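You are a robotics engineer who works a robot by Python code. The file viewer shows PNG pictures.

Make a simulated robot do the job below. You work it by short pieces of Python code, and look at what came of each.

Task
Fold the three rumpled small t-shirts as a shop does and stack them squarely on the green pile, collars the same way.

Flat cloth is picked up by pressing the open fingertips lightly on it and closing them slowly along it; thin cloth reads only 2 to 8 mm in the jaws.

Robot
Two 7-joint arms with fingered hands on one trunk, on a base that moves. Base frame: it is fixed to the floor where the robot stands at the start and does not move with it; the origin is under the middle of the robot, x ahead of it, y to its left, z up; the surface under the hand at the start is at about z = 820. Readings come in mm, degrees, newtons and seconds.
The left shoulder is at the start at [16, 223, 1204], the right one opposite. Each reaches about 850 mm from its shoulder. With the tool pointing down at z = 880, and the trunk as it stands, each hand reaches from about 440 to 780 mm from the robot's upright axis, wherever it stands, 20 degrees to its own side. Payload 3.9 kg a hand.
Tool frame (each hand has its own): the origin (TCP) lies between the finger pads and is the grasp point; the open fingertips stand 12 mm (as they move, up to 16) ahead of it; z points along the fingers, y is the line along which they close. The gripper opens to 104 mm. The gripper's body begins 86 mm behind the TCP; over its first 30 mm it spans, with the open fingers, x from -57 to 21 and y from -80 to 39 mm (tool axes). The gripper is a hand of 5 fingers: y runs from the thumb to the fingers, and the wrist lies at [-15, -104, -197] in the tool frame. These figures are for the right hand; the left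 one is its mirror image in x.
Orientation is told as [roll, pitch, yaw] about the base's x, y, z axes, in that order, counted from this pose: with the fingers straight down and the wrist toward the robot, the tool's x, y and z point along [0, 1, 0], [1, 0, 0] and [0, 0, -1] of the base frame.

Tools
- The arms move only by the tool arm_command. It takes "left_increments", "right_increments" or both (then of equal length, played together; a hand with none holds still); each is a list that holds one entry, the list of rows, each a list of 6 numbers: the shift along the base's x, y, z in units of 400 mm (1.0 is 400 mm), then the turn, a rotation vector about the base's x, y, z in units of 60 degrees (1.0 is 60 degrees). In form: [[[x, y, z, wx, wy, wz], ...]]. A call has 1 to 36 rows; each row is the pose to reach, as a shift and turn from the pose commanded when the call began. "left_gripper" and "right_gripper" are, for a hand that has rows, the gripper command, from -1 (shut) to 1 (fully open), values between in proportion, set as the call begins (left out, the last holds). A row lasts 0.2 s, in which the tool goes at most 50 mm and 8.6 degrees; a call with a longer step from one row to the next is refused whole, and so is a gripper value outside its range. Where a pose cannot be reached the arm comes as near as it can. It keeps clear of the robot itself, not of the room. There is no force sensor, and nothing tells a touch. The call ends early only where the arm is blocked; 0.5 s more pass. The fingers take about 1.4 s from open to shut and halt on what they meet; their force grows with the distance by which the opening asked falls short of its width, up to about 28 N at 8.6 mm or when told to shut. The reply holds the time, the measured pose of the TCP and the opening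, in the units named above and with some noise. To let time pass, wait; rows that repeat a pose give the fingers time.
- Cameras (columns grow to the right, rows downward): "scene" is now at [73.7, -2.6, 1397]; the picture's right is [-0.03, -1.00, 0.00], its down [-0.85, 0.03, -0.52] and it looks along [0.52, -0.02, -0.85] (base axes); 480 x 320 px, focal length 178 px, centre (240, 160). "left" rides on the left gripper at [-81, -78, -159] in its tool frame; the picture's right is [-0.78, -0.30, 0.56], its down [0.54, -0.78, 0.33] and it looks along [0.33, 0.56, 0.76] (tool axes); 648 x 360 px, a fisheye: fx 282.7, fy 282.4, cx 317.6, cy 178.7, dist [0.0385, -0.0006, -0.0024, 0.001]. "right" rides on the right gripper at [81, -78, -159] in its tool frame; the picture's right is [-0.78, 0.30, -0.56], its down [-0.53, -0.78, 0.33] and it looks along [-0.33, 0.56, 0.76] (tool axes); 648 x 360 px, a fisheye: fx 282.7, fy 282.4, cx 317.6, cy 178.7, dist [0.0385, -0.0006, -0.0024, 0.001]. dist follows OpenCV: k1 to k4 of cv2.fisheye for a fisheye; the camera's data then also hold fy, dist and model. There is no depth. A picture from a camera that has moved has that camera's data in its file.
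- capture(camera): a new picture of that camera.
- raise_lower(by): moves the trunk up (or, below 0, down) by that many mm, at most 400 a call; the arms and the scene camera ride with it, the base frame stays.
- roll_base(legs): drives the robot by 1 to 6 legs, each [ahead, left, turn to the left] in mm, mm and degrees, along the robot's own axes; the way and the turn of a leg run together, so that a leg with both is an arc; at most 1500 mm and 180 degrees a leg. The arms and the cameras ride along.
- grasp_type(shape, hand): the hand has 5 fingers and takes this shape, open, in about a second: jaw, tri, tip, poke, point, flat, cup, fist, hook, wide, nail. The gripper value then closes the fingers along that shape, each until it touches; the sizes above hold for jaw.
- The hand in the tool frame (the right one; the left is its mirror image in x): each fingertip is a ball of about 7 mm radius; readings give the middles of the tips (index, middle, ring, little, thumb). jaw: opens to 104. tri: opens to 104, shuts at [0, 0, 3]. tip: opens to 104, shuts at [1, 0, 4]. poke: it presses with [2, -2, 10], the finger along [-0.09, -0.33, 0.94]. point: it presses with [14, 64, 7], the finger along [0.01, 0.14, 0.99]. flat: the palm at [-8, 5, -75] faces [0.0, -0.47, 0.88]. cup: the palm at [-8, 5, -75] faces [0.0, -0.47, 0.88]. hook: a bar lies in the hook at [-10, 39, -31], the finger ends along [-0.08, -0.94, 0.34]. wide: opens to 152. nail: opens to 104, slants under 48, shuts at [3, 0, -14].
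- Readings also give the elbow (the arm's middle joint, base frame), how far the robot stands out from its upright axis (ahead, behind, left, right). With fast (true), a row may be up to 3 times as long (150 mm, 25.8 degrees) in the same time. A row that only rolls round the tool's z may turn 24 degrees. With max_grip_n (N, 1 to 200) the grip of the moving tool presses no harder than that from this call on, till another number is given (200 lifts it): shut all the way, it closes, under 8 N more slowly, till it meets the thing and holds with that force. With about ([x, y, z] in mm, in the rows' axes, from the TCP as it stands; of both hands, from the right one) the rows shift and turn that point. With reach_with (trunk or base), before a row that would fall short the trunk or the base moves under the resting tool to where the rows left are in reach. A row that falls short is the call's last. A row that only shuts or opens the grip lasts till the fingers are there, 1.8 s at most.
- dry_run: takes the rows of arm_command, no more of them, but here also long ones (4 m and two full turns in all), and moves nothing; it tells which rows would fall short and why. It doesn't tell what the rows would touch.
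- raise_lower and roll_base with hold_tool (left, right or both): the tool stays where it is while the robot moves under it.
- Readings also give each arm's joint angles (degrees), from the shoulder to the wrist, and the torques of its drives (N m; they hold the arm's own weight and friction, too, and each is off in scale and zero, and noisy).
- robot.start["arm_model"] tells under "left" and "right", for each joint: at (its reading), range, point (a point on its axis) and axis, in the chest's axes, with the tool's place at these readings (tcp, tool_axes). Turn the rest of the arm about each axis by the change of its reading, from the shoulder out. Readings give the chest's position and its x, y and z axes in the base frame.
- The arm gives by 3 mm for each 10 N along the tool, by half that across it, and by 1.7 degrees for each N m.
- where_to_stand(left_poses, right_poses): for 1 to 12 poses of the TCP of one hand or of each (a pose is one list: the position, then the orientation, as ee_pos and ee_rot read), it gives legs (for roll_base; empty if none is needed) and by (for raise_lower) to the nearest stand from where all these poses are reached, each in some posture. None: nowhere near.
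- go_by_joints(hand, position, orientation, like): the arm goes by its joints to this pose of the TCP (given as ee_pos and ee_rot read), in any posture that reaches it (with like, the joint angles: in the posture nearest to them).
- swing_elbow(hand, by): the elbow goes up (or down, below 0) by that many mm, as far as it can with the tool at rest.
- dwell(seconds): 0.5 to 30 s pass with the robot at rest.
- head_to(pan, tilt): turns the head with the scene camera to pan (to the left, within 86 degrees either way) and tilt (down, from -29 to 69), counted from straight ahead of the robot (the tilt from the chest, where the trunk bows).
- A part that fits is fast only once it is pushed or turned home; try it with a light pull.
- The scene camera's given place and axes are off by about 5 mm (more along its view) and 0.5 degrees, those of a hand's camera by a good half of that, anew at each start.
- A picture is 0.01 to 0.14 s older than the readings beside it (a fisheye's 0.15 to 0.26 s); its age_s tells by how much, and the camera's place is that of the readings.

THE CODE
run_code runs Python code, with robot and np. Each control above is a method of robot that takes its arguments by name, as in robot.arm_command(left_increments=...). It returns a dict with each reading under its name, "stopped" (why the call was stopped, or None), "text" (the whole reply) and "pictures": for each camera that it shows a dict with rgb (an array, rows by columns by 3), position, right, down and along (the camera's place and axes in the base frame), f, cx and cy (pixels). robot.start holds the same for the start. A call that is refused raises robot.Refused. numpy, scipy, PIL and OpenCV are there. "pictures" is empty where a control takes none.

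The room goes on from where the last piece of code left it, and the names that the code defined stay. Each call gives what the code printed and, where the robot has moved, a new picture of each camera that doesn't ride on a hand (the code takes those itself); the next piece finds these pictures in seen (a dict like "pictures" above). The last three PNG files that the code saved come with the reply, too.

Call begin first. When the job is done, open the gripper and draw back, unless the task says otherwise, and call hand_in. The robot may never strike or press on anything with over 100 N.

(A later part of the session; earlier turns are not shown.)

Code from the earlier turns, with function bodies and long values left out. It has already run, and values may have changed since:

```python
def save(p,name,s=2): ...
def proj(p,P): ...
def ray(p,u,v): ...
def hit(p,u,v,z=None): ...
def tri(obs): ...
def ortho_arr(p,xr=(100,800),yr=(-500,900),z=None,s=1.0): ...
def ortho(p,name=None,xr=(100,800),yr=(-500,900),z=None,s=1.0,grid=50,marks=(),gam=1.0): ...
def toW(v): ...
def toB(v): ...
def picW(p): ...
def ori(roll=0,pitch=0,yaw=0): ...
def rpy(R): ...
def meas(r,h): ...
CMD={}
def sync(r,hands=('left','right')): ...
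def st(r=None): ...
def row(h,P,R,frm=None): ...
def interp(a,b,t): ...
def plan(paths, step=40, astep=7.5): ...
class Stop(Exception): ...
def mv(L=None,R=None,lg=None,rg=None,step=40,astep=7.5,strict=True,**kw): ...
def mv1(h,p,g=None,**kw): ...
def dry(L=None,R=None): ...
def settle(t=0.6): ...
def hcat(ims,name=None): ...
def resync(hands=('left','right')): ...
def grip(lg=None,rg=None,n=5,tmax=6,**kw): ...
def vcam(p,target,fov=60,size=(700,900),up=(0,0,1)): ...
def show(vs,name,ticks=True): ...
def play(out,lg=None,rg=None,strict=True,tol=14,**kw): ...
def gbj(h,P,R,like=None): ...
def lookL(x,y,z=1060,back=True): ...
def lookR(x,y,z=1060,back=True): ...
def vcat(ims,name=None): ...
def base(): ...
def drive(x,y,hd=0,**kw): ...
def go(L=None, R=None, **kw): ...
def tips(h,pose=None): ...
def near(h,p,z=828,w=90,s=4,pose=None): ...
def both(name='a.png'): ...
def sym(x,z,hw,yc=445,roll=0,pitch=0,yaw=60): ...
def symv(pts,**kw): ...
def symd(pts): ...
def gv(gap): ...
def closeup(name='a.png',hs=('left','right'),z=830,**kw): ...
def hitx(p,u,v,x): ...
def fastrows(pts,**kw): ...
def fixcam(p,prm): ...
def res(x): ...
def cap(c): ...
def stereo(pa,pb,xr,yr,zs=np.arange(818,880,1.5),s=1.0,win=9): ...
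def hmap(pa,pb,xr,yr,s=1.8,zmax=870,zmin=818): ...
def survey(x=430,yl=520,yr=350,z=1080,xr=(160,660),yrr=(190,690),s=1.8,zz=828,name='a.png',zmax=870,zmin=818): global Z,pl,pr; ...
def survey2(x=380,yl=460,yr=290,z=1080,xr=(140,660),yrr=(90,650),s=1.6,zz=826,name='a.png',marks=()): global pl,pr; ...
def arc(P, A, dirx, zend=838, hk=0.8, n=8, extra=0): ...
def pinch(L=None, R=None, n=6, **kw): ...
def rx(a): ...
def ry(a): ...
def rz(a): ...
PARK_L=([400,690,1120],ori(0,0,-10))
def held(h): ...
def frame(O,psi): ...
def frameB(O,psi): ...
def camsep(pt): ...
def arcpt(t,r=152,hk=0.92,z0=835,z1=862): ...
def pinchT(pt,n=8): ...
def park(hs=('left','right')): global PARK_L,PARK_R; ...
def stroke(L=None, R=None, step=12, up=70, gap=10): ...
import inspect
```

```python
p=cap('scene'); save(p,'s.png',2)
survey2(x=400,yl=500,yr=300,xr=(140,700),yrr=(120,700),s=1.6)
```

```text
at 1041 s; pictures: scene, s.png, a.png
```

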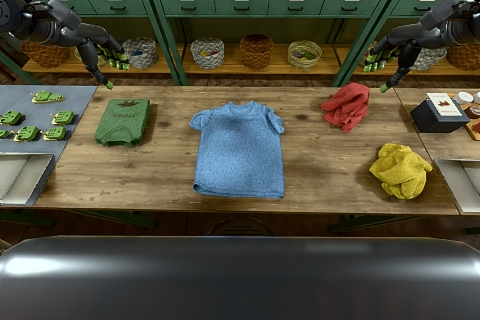

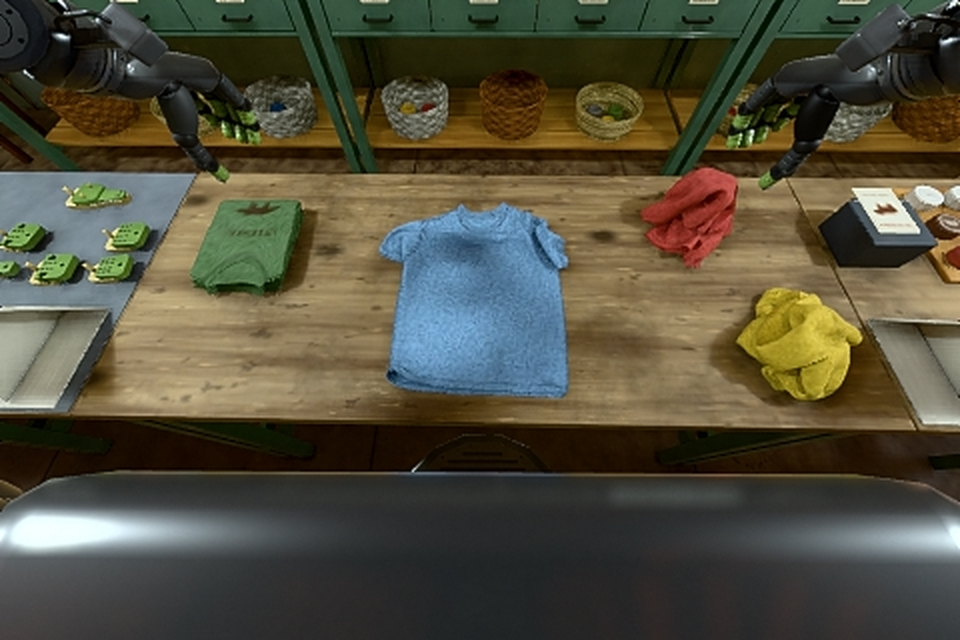

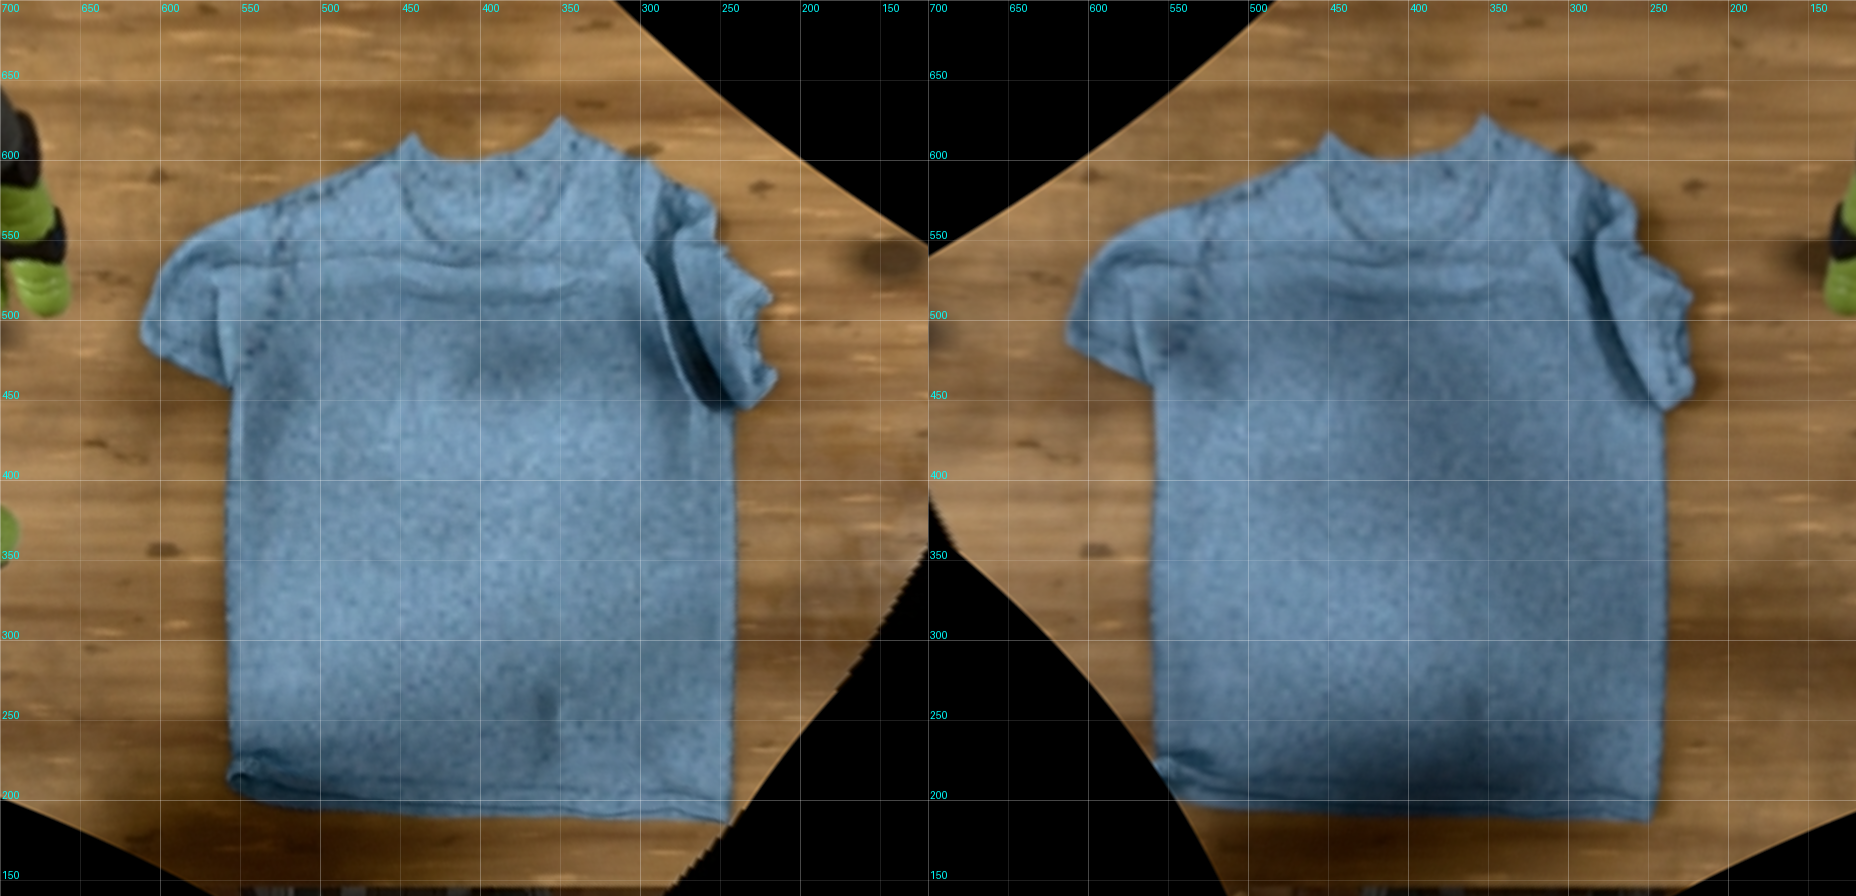

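```python
mv(L=([490,660,960],ori(0,10,-20)),R=([490,160,960],ori(0,10,20))); settle()
pl=cap('left'); pr=cap('right')
show([vcam(pl,[520,580,828],45,(800,700)),vcam(pr,[520,250,828],45,(800,700))],'a.png')
mv(L=([480,700,900],ori(-35,0,-75)),R=([480,120,900],ori(35,0,75)),strict=False); settle(); st()
pl2=cap('left'); pr2=cap('right')
show([vcam(pl2,[520,580,828],45,(800,700)),vcam(pr2,[520,250,828],45,(800,700))],'b.png')
print(pl2['position'],pr2['position'])
```

```text
NOTE ['left hand out of reach, approached as far as the arm can: row 8 (row 8: the arm is stretched; short by 4.0 mm and 3.0 degrees)']
STOPPED:  left off by 13 mm 10 deg right off by 8 mm 7 deg
left [484.7 691.7 909.4] [-30.4   3.7 -67. ] gap 53.6 err [ 0.1 -0.1  0. ] q [73.9, 24.1, -67.6, 11.3, 110.0, -99.3, -71.3] elb [ 267.  730. 1145.]
right [477.4 123.  906.9] [32.   2.8 69.7] gap 56.0 err [-0.  -0.1 -0.2] q [68.1, 30.9, -63.1, 32.3, 110.4, -95.6, -59.8] elb [ 253.   14. 1125.]
base [-40. 385.] 1.1 chest [ -59.  384. 1229.] t 1047.1 stopped None
[ 469.68109485  764.67599191 1097.34358145] [ 469.46815468   48.51296859 1091.66575454]
at 1047 s; pictures: scene, a.png, b.png
```

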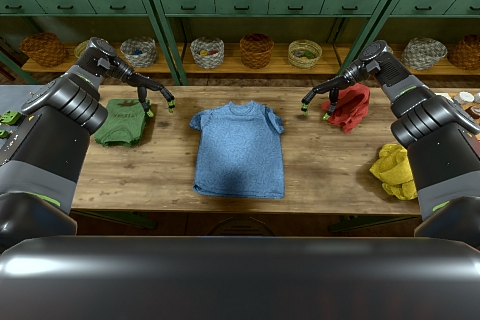

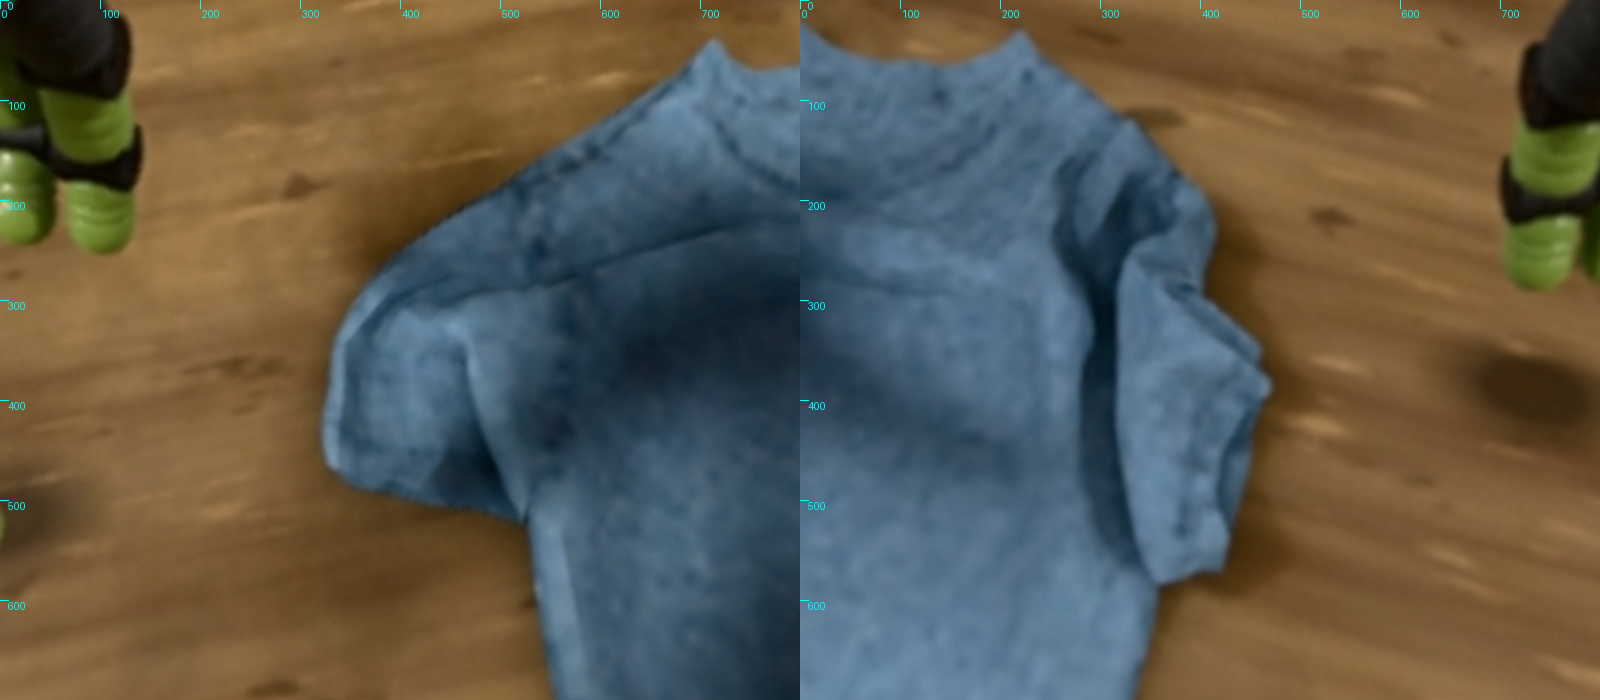

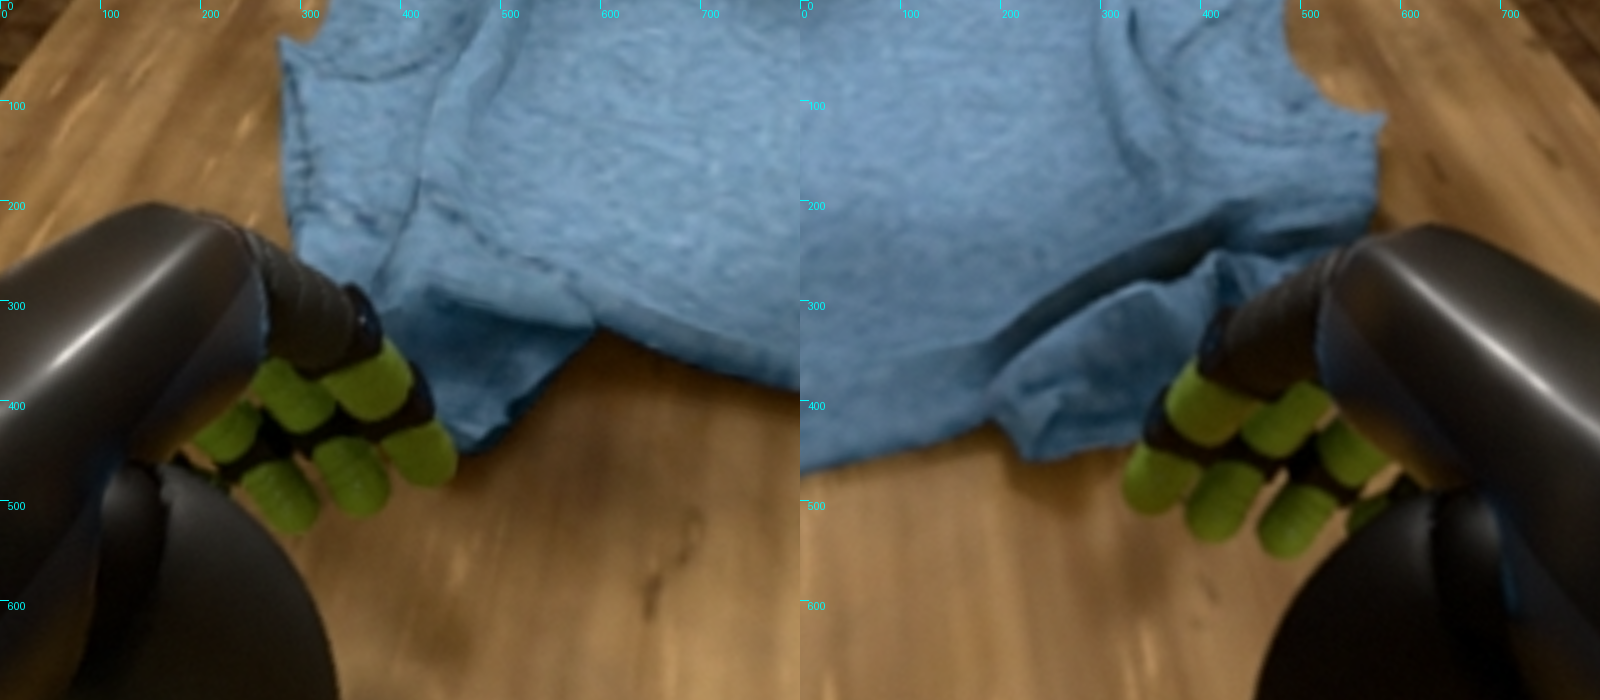

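```python
mv(L=([480,660,960],ori(0,0,-60)),R=([480,160,960],ori(0,0,60)),lg=gv(10),rg=gv(6))
mv(L=([500,400,900],ori(0,0,-70)),R=([482,231,900],ori(0,0,80)))
go(L=([500,400,870],None),R=([482,231,870],None))
mv(L=([500,400,831],None),R=([482,231,831],None),step=12); settle(0.5)
mv(R=([484,172,831],None),step=8); 
closeup('a.png',hs=('right',),z=826,w=140,s=3)
st()
```

```text
left [501.2 399.1 832.6] [  0.2  -0.1 -69.7] gap 5.4 err [ 1.2 -0.9  1.6] q [59.6, 18.4, -72.2, 65.9, 80.2, -51.5, -34.1] elb [ 246.  698. 1072.]
right [483.4 171.6 833.9] [-0.1  0.  80.1] gap 6.0 err [-0.6 -0.4  2.9] q [55.7, 41.3, -65.3, 68.4, 100.2, -62.7, -67.2] elb [ 200.  -38. 1088.]
base [-40. 385.] 1.1 chest [ -61.  384. 1229.] t 1058.9 stopped None
at 1059 s; pictures: scene, a.png
```

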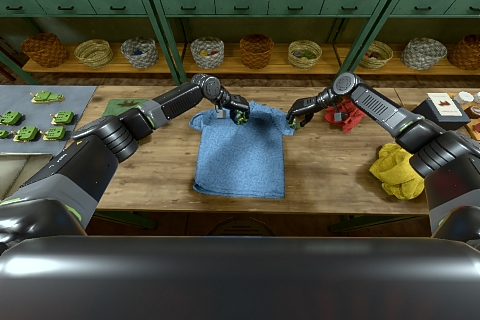

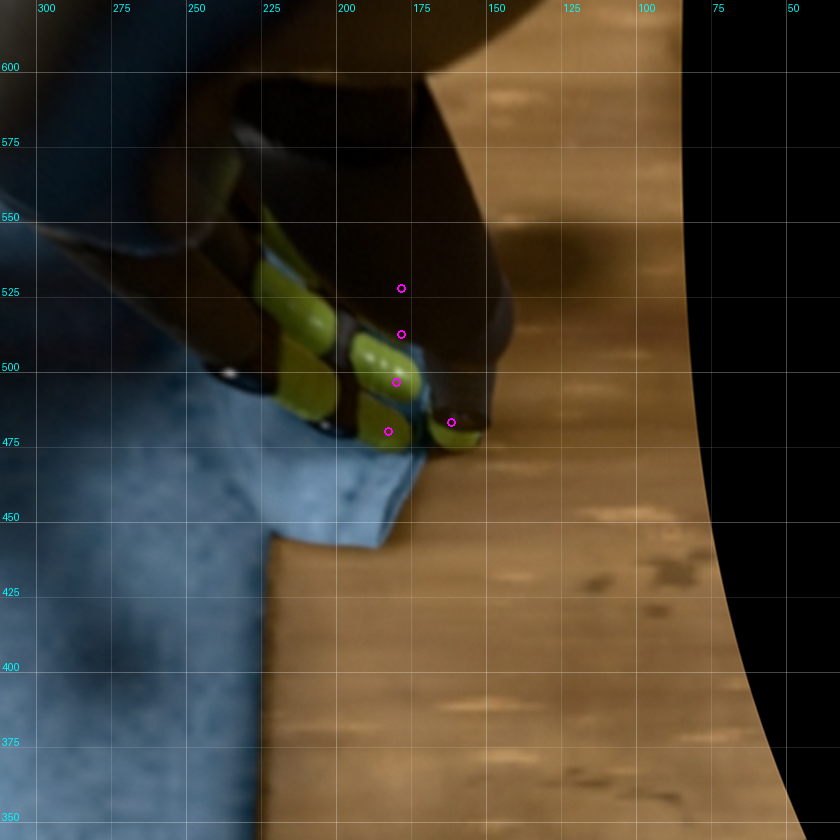

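```python
mv(L=(CMD['left'][0]+[0,0,70],None),R=(CMD['right'][0]+[0,0,70],None),step=20)
park()
survey2(x=400,yl=500,yr=300,xr=(140,700),yrr=(120,700),s=1.6)
```

```text
at 1073 s; pictures: scene, a.png
```

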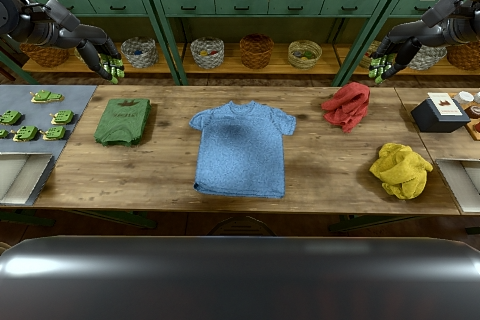

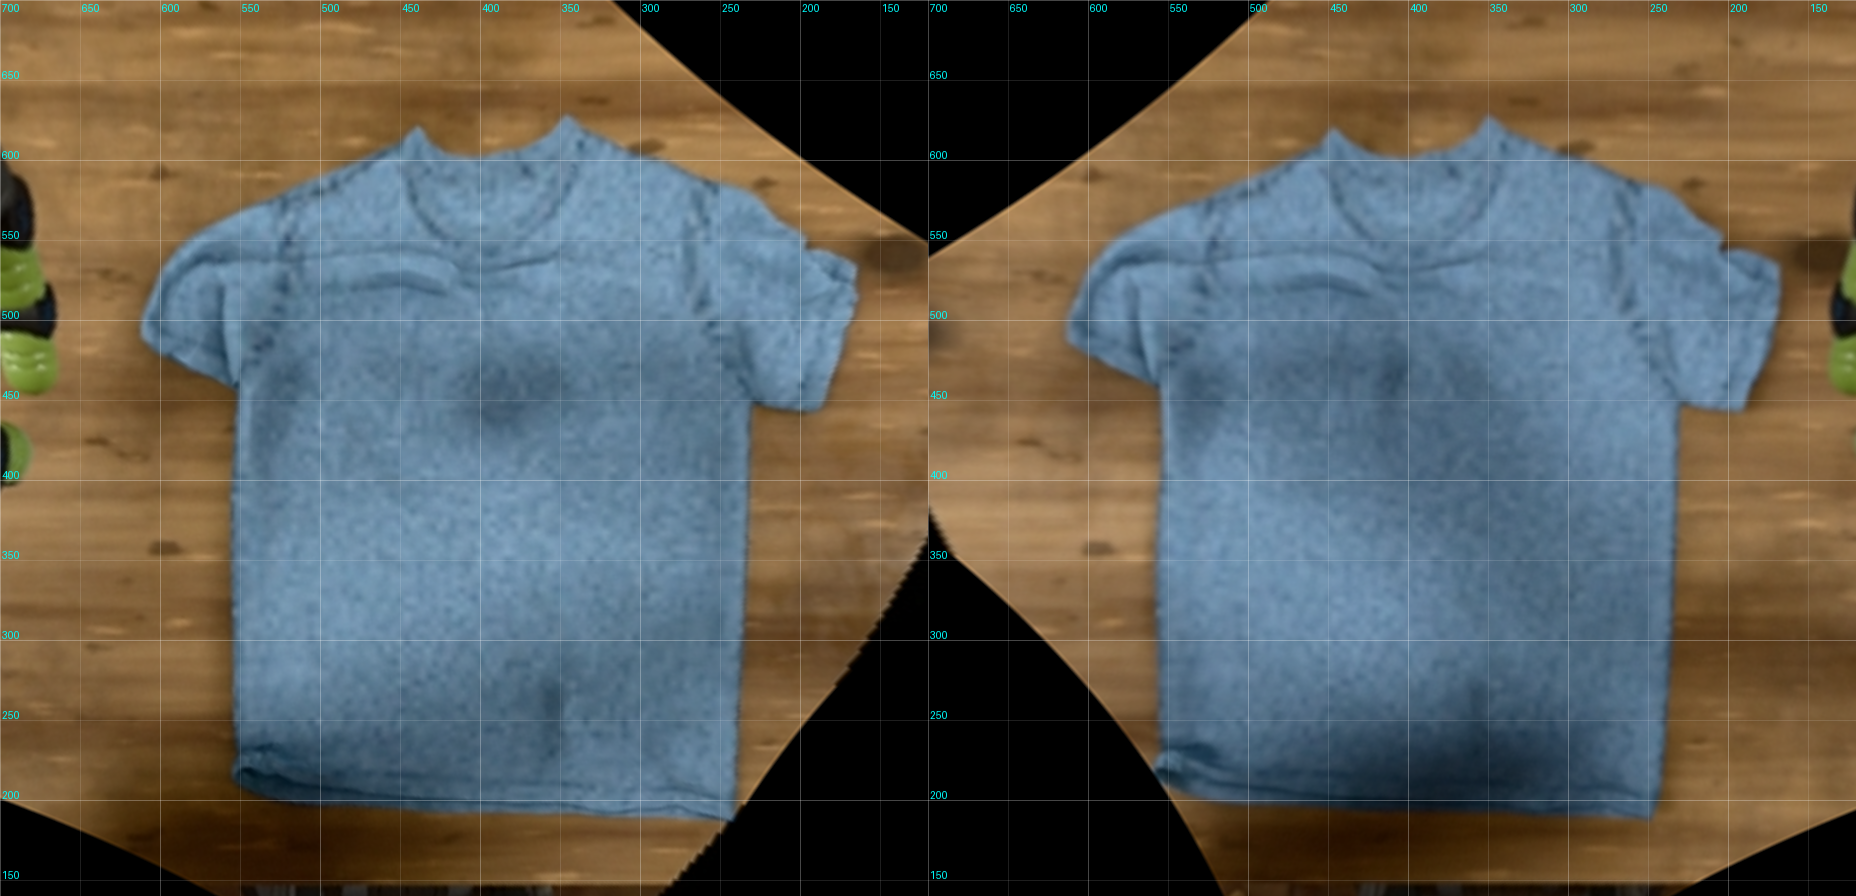

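```python
PL=np.array([530,572]); PR=np.array([224,531])
mv(L=([PL[0],PL[1],950],ori(0,0,-75)),R=([330,330,980],ori(0,0,60)),lg=gv(32),rg=gv(32))
mv(R=([PR[0],PR[1],900],ori(0,0,88)))
go(L=([PL[0],PL[1],865],None),R=([PR[0],PR[1],865],None))
print(camsep((CMD['left'],CMD['right'])))
mv(L=([PL[0],PL[1],831],None),R=([PR[0],PR[1],831],None),step=12); settle(0.5)
pinch(L=[PL[0],PL[1]-3,831],R=[PR[0],PR[1]-3,831])
print(held('left'),held('right'))
mv(L=(CMD['left'][0]+[0,-2,18],None),R=(CMD['right'][0]+[0,-2,18],None),step=8)
closeup('a.png',z=835,w=140,s=3); print(held('left'),held('right')); st()
```

```text
337
gaps 0.4 0.0 t 1084.6
10.3 16.1
10.3 17.1
left [530.7 566.  849.5] [  0.    0.3 -75.2] gap 0.4 err [ 0.7 -1.   0.5] q [61.0, 29.6, -64.6, 55.6, 96.4, -63.9, -63.8] elb [ 231.  757. 1093.]
right [223.  527.5 849.2] [ 0.1 -0.2 87.8] gap 0.0 err [-1.   1.5  0.2] q [55.6, 12.1, -90.4, 107.6, 49.3, -55.9, 9.5] elb [ 248.  118. 1043.]
base [-40. 385.] 1.1 chest [ -61.  388. 1230.] t 1086.3 stopped None
at 1086 s; pictures: scene, a.png
```

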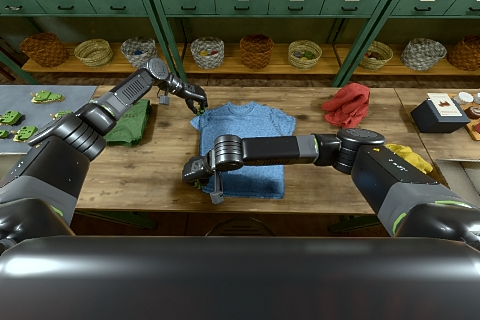

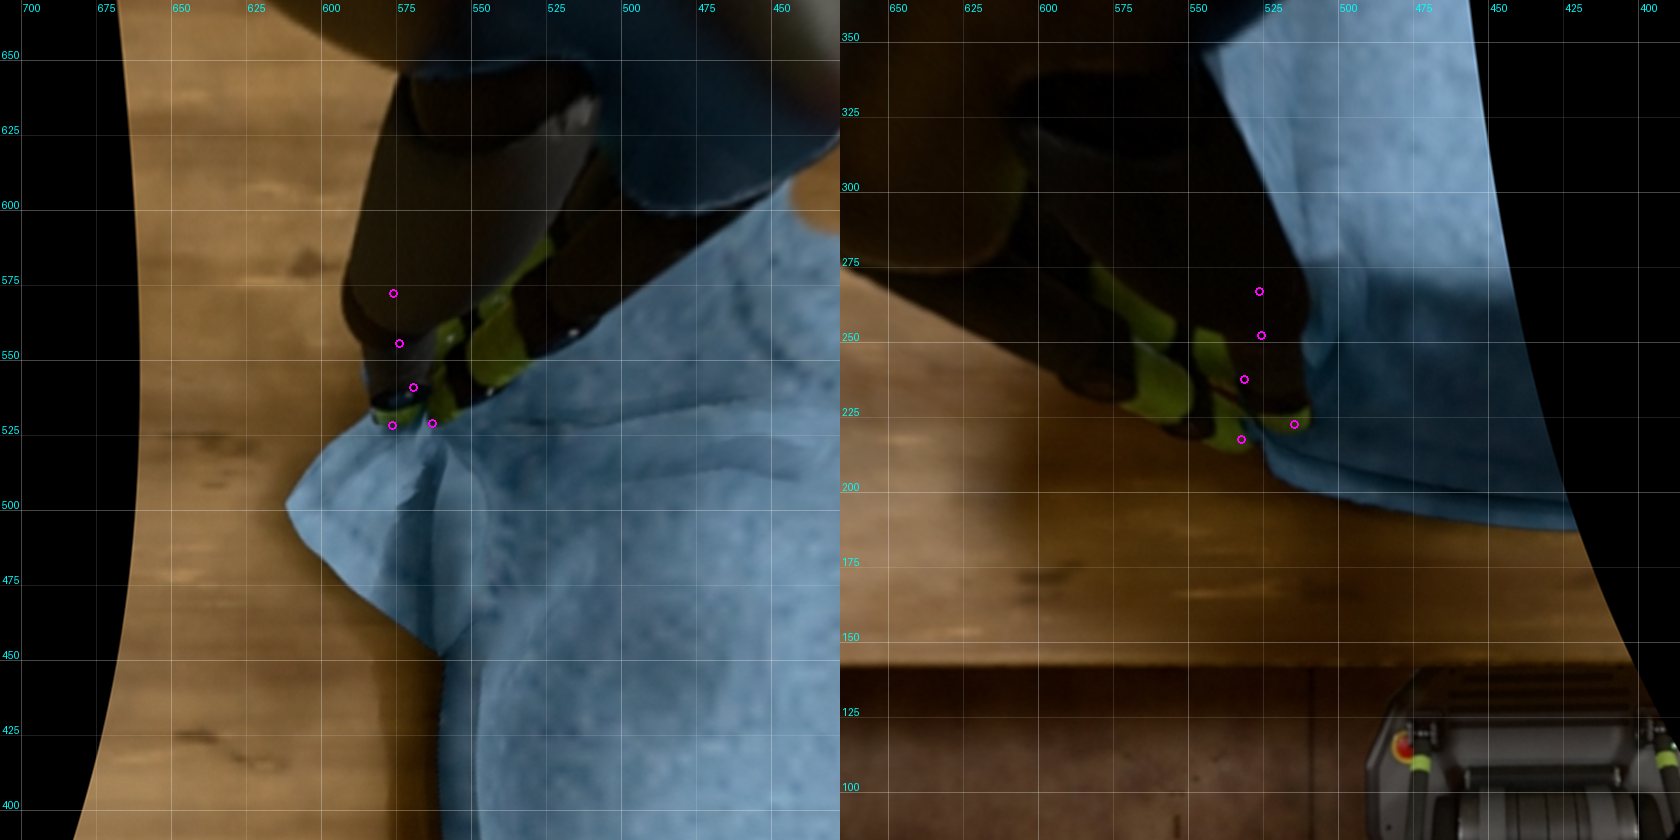

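```python
aL=arc([530,567],[530,481],[1,0],zend=846,hk=0.8)
aR=arc([223,528],[223,479],[1,0],zend=844,hk=0.9)
pL=[];pR=[]
for i in range(8):
    k=max(0,(i-3)/4)
    aL[i][2]=max(aL[i][2],850 if i<2 else 0); aR[i][2]=max(aR[i][2],850 if i<2 else 0)
    pL.append((aL[i],rx(-25*k)@ori(0,0,-75))); pR.append((aR[i],rx(-15*k)@ori(0,0,88)))
print(np.round(aL),np.round(aR))
print([np.round(t) for t in tips('left',(np.array(aL[-1]),pL[-1][1]))]); print([np.round(t) for t in tips('right',(np.array(aR[-1]),pR[-1][1]))])
print(pL[-1][1][:,2],pR[-1][1][:,2])
dry(L=pL,R=pR)
```

```text
[[530. 560. 859.]
 [530. 542. 883.]
 [530. 514. 900.]
 [530. 481. 907.]
 [530. 448. 904.]
 [530. 420. 891.]
 [530. 402. 870.]
 [530. 395. 846.]] [[223. 524. 850.]
 [223. 514. 865.]
 [223. 498. 877.]
 [223. 479. 882.]
 [223. 460. 880.]
 [223. 444. 872.]
 [223. 434. 859.]
 [223. 430. 844.]]
[array([529., 390., 845.]), array([541., 395., 842.]), array([556., 401., 843.]), array([572., 408., 854.]), array([528., 402., 838.])]
[array([217., 435., 837.]), array([236., 433., 836.]), array([251., 429., 843.]), array([266., 433., 856.]), array([222., 418., 842.])]
[ 0.         -0.42261826 -0.90630779] [ 0.         -0.25881905 -0.96592583]
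at 1086 s; pictures: scene
```

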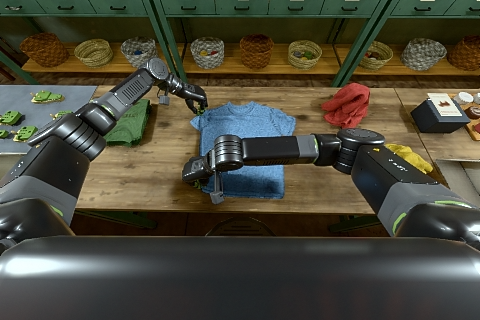

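```python
pL=[];pR=[]
for i in range(8):
    k=max(0,(i-3)/4)
    pL.append((aL[i],rx(25*k)@ori(0,0,-75))); pR.append((aR[i],rx(22*k)@ori(0,0,88)))
print(dry(L=pL,R=pR))
mv(L=pL,R=pR,step=18); settle(0.8)
print(held('left'),held('right')); st()
closeup('a.png',z=832,w=160,s=2.6)
p=cap('scene'); ortho(p,'b.png',xr=(140,700),yr=(120,700),z=828,s=1.4)
```

```text
{'stopped': None, 'text': 'every row is in reach\nleft fingertips at the last pose, as now bent (base frame): [[497.0, 430.0, 841.0], [510.0, 436.0, 843.0], [525.0, 440.0, 849.0], [541.0, 438.0, 861.0], [497.0, 442.0, 846.0]]\nright fingertips at the last pose, as now bent (base frame): [[182.0, 454.0, 842.0], [202.0, 455.0, 840.0], [217.0, 448.0, 843.0], [232.0, 446.0, 856.0], [189.0, 438.0, 836.0]]', 'every row is in reach': '', 'left fingertips at the last pose, as now bent (base frame)': [[497.0, 430.0, 841.0], [510.0, 436.0, 843.0], [525.0, 440.0, 849.0], [541.0, 438.0, 861.0], [497.0, 442.0, 846.0]], 'right fingertips at the last pose, as now bent (base frame)': [[182.0, 454.0, 842.0], [202.0, 455.0, 840.0], [217.0, 448.0, 843.0], [232.0, 446.0, 856.0], [189.0, 438.0, 836.0]], 'pictures': {}}
10.3 14.5
left [531.8 390.3 847. ] [  7.   24.1 -73.4] gap 0.4 err [ 1.8 -4.7  1. ] q [72.1, -0.7, -83.9, 42.1, 75.0, -66.4, -35.2] elb [ 286.  587. 1128.]
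right [222.7 431.5 844.9] [  1.1 -22.2  87.5] gap 0.0 err [-0.3  1.5  0.9] q [49.6, 40.0, -92.9, 117.6, 60.7, -21.5, -13.5] elb [ 185.  -30. 1056.]
base [-40. 385.] 1.1 chest [ -61.  384. 1228.] t 1091.1 stopped None
at 1092 s; pictures: scene, a.png, b.png
```

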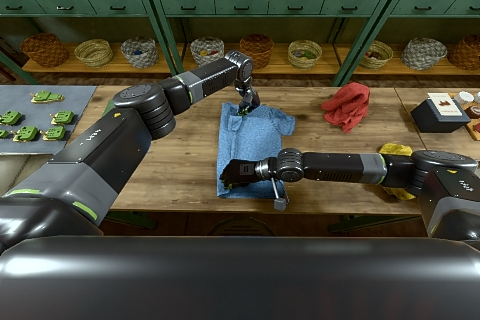

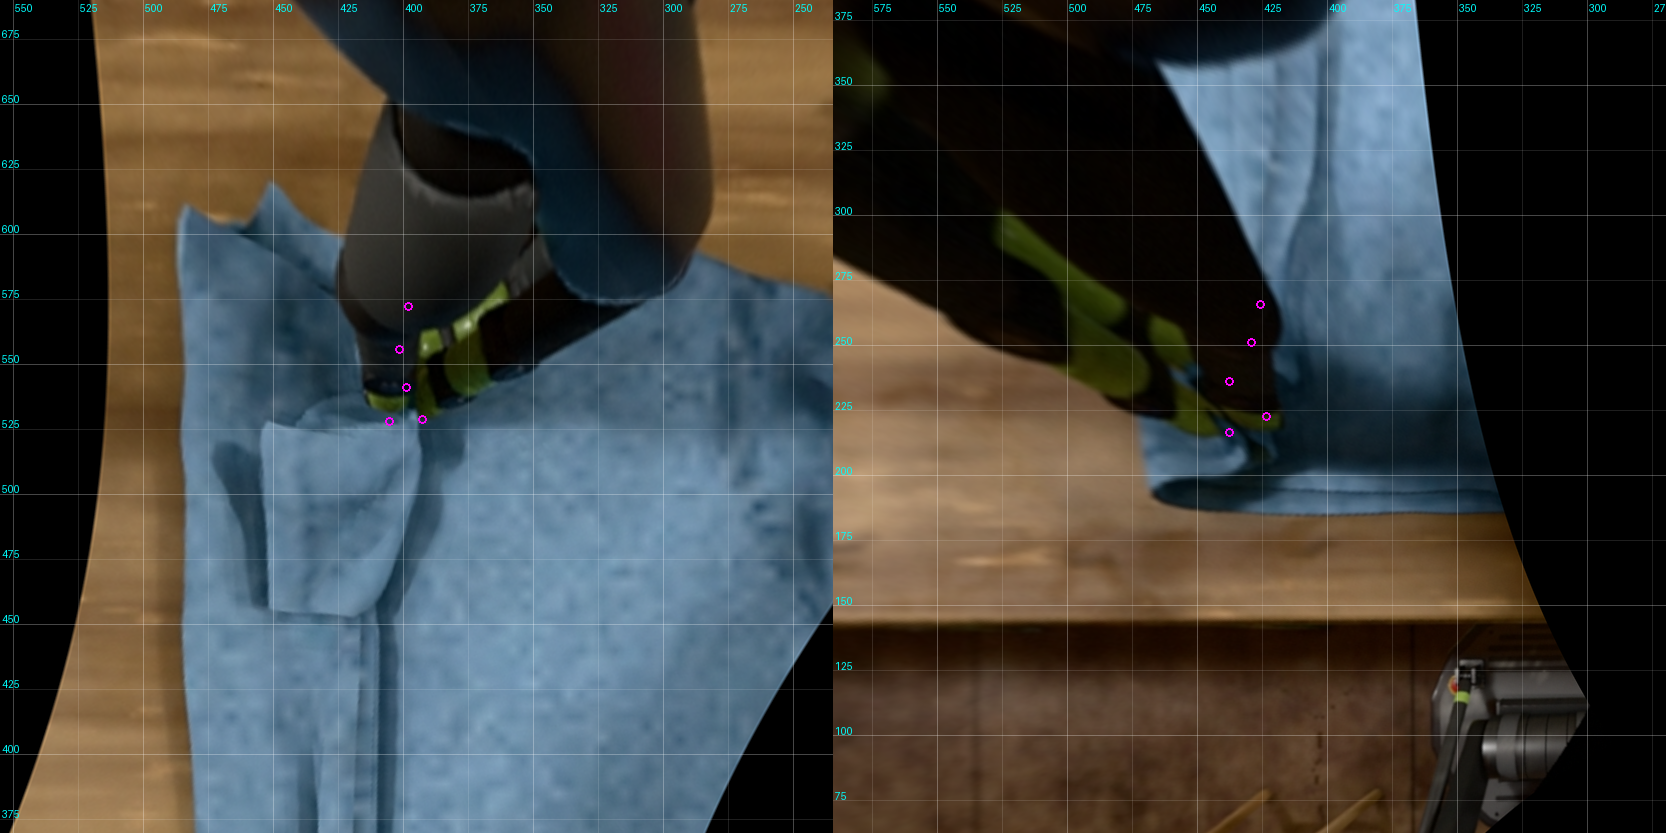

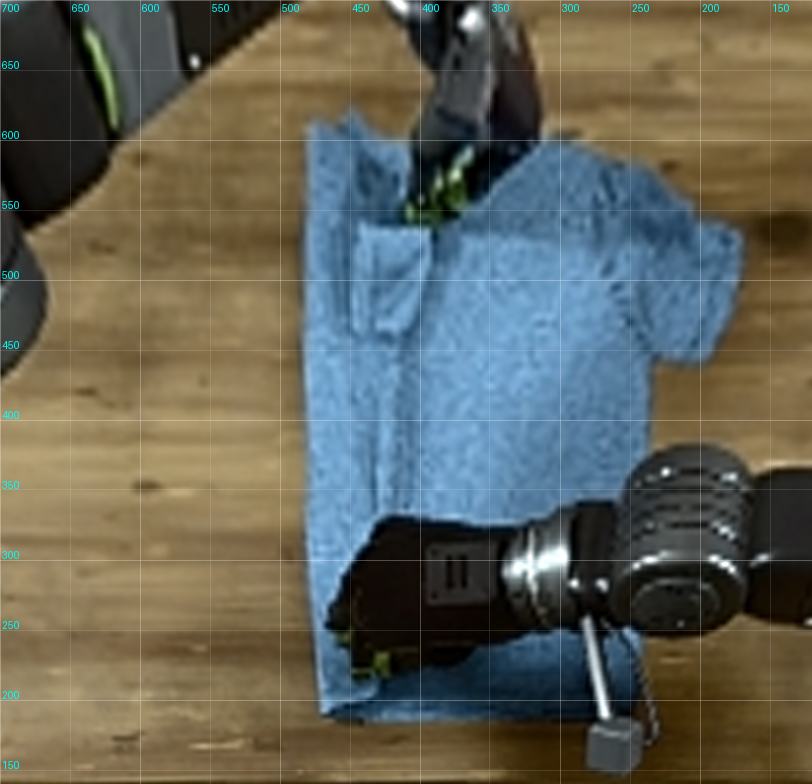

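```python
mv(R=(CMD['right'][0]+[0,6,-2],None),L=(CMD['left'][0]+[0,0,-2],None),step=6)
grip(gv(30),gv(30))
mv(L=[(CMD['left'][0]+[0,-8,25],None),(CMD['left'][0]+[0,-15,90],ori(0,0,-75))],R=[(CMD['right'][0]+[0,-8,25],None),(CMD['right'][0]+[30,-30,90],ori(0,0,80))],step=15)
mv(R=([350,300,980],ori(0,0,50)))
park()
survey2(x=400,yl=480,yr=300,xr=(140,700),yrr=(120,600),s=1.7,zz=828)
```

```text
gaps 28.4 27.2 t 1094.9
at 1110 s; pictures: scene, a.png
```

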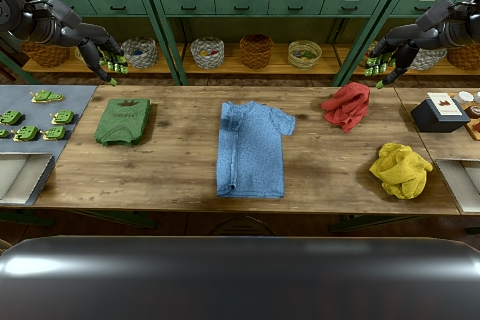

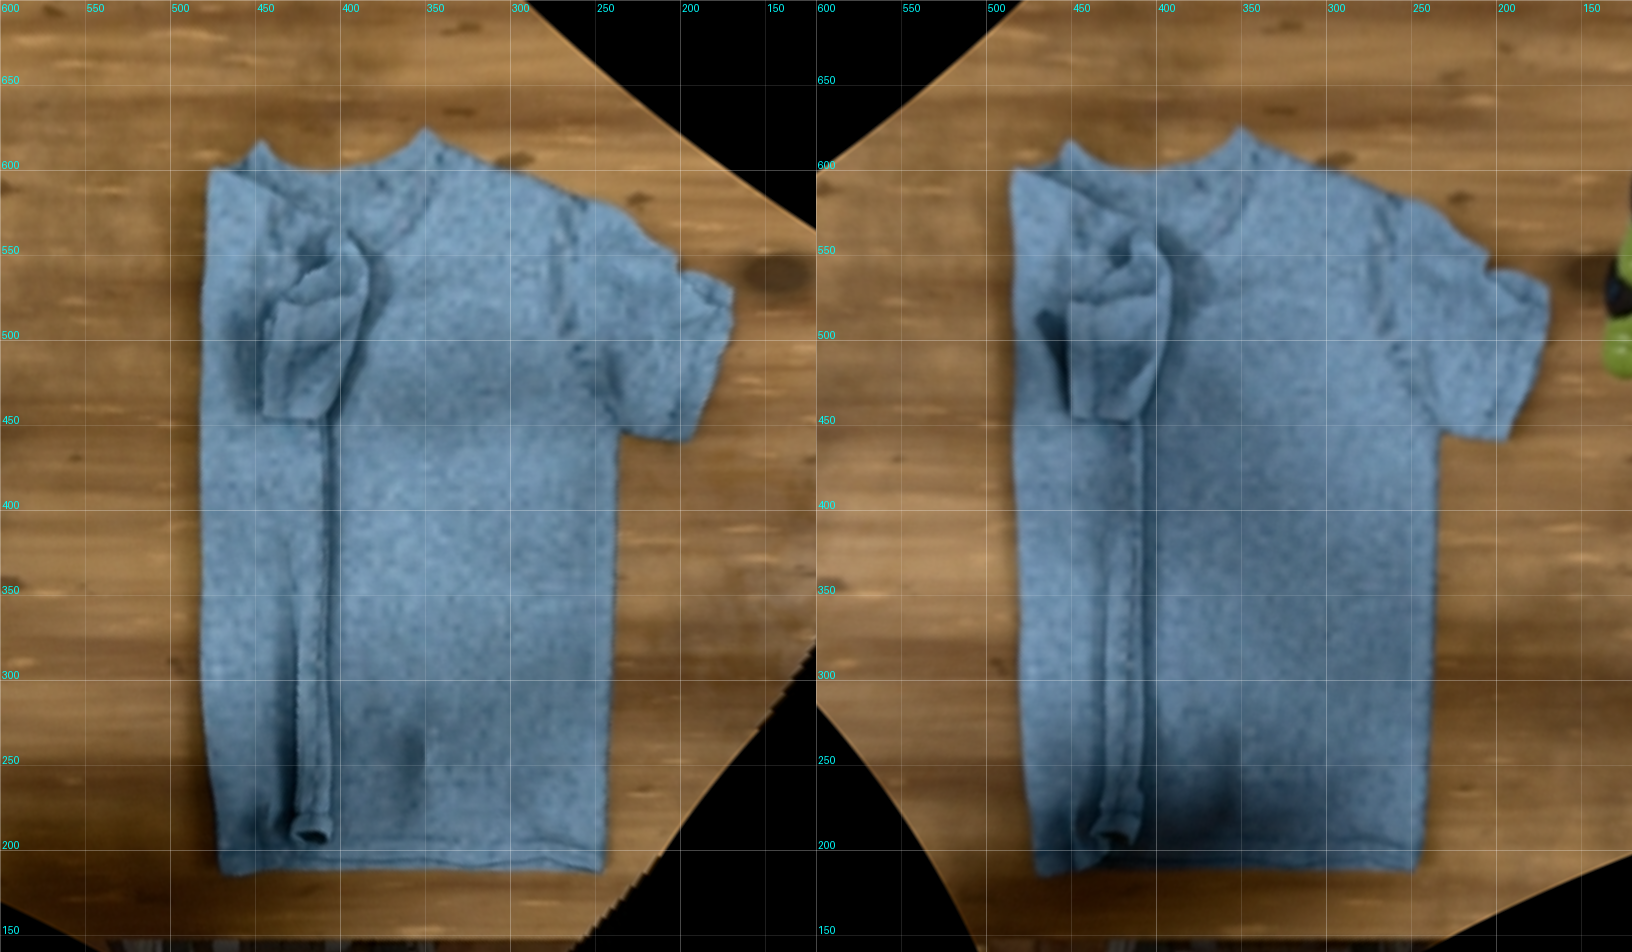

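```python
stroke(L=(-80,[[482,466,843],[484,420,843],[488,385,841],[492,335,838]]),step=10,up=60,gap=6)
stroke(L=None,R=None) if False else None
mv(L=PARK_L)
mv(R=([330,330,980],ori(0,0,60)))
stroke(R=(88,[[214,450,843],[214,415,842],[214,378,840]]),step=10,up=60,gap=6)
mv(R=([350,300,980],ori(0,0,50)))
park()
survey2(x=400,yl=480,yr=300,xr=(140,700),yrr=(120,600),s=1.7,zz=828)
```

```text
at 1148 s; pictures: scene, a.png
```

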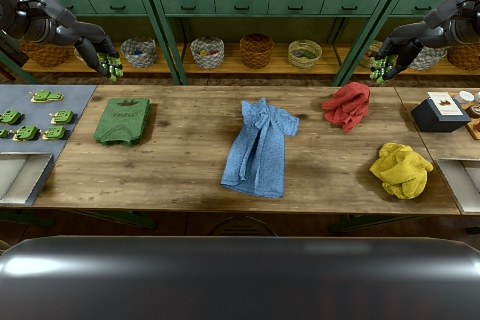

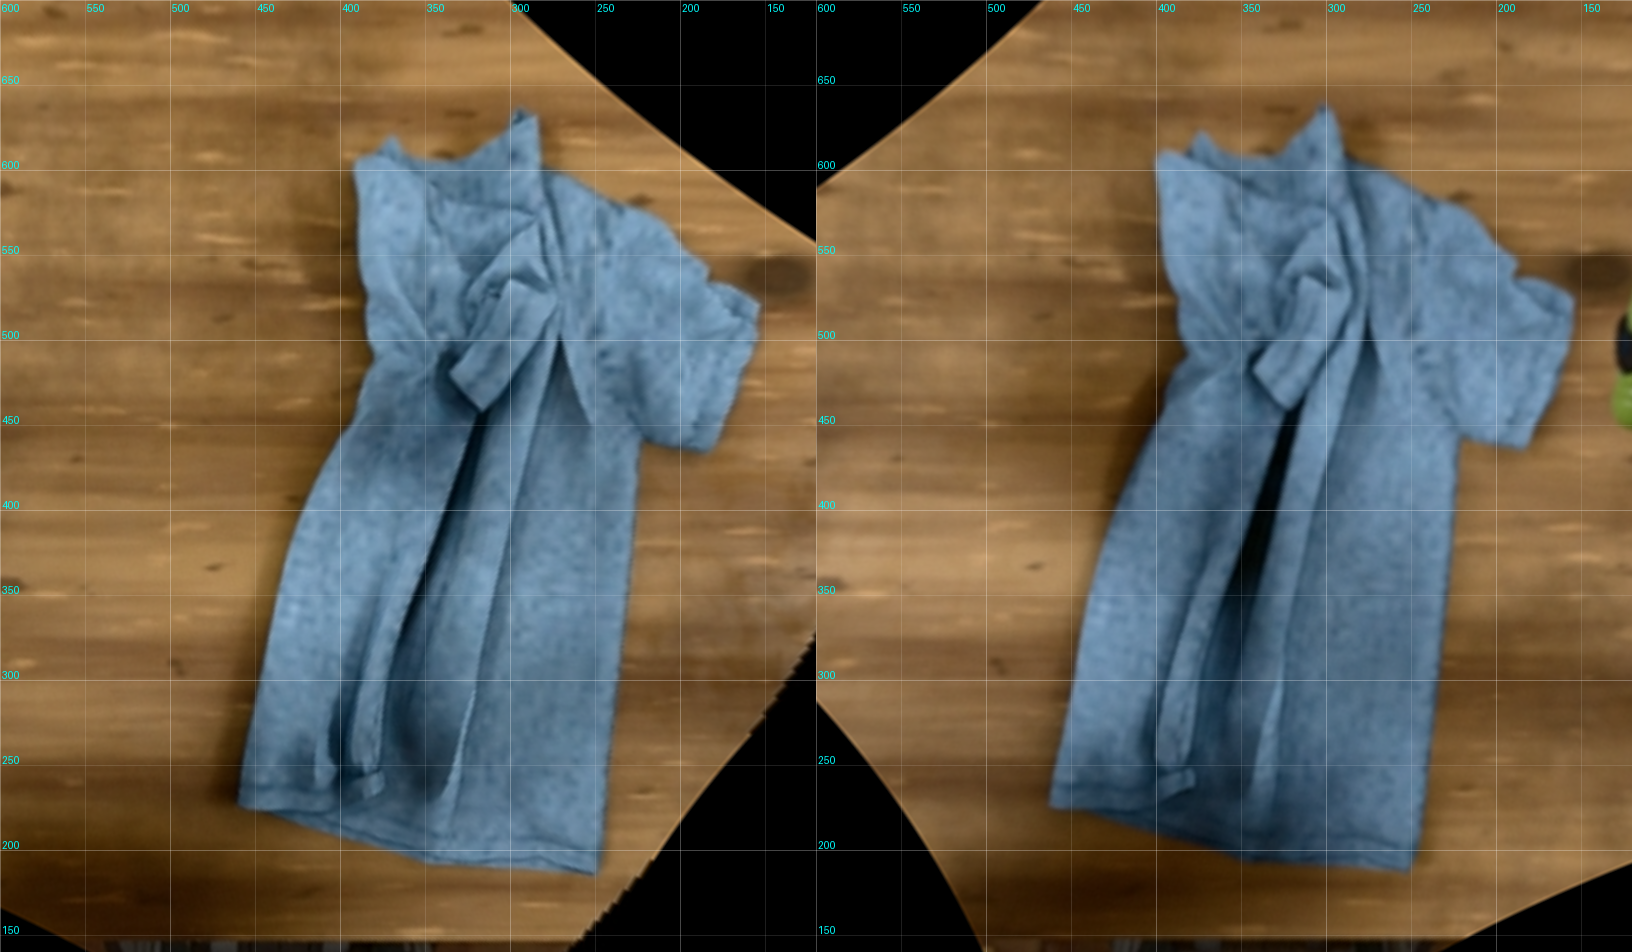

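```python
def pull2(A,P0,P1,hA='right',yawA=None,yawP=None,zA=831,zP=834,gap=8,step=8,up=70):
    hP='left' if hA=='right' else 'right'
    yawA=yawA if yawA is not None else (75 if hA=='right' else -75); yawP=yawP if yawP is not None else (75 if hP=='right' else -75)
    def m(a,p,f=mv,**kw):
        d={hA:a,hP:p}; return f(L=d['left'],R=d['right'],**kw)
    a=([A[0],A[1],920],ori(0,0,yawA)); p=([P0[0],P0[1],920],ori(0,0,yawP))
    print('camsep',camsep((a,p) if hA=='left' else (p,a)))
    m(a,p,lg=gv(gap),rg=gv(gap))
    m(([A[0],A[1],875],None),([P0[0],P0[1],875],None),f=go)
    m(([A[0],A[1],zA],None),([P0[0],P0[1],zP],None),step=12); settle(0.5)
    P1=np.array(P1,float).reshape(-1,2)
    m(None,[([q[0],q[1],zP],None) for q in P1],step=step); settle(0.5)
    m(None,(CMD[hP][0]+[0,0,up],None),step=20); m((CMD[hA][0]+[0,0,up],None),None,step=20)
pull2([505,238],[505,368],[500,455],yawA=70,yawP=-70,zP=836)
park()
survey2(x=400,yl=480,yr=300,xr=(140,700),yrr=(120,600),s=1.7,zz=828)
```

```text
camsep 221
at 1172 s; pictures: scene, a.png
```

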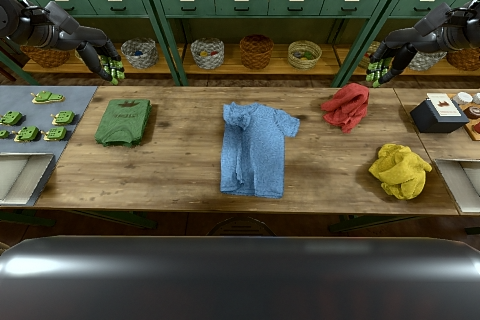

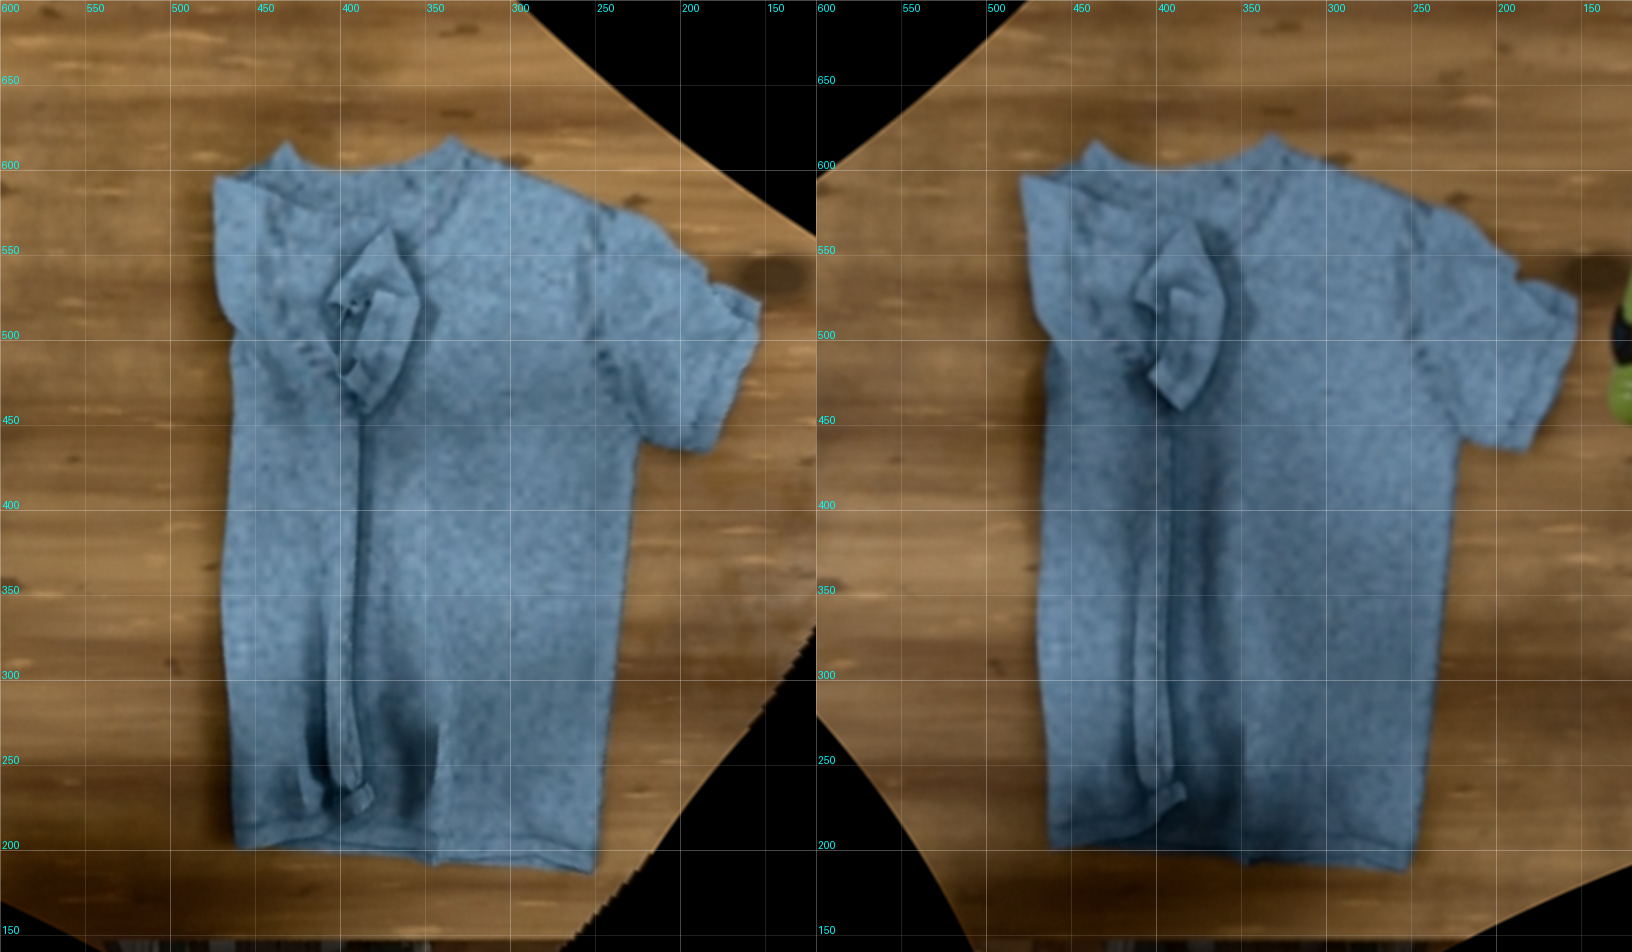

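```python
mv(L=([500,500,930],ori(0,15,-10)),R=([500,290,930],ori(0,15,10))); settle()
print(camsep((CMD['left'],CMD['right'])))
pl=cap('left'); pr=cap('right'); print(pl['position'],pr['position'])
VL=vcam(pl,[510,390,840],35,(800,800)); VR=vcam(pr,[510,390,840],35,(800,800))
show([VL,VR],'a.png')
mv(L=([480,620,930],ori(0,15,-50)),R=([480,170,930],ori(0,15,50))); settle()
pl2=cap('left'); pr2=cap('right'); print(pl2['position'],pr2['position'])
VL2=vcam(pl2,[510,390,840],30,(800,800)); VR2=vcam(pr2,[510,390,840],30,(800,800))
show([VL2,VR2],'b.png')
```

```text
62
[ 446.19704102  424.00143279 1109.25592855] [ 444.43341058  366.44385266 1104.36418534]
[ 389.64887343  595.16014205 1110.9532458 ] [ 389.00584961  197.12459391 1106.26090024]
at 1178 s; pictures: scene, a.png, b.png
```

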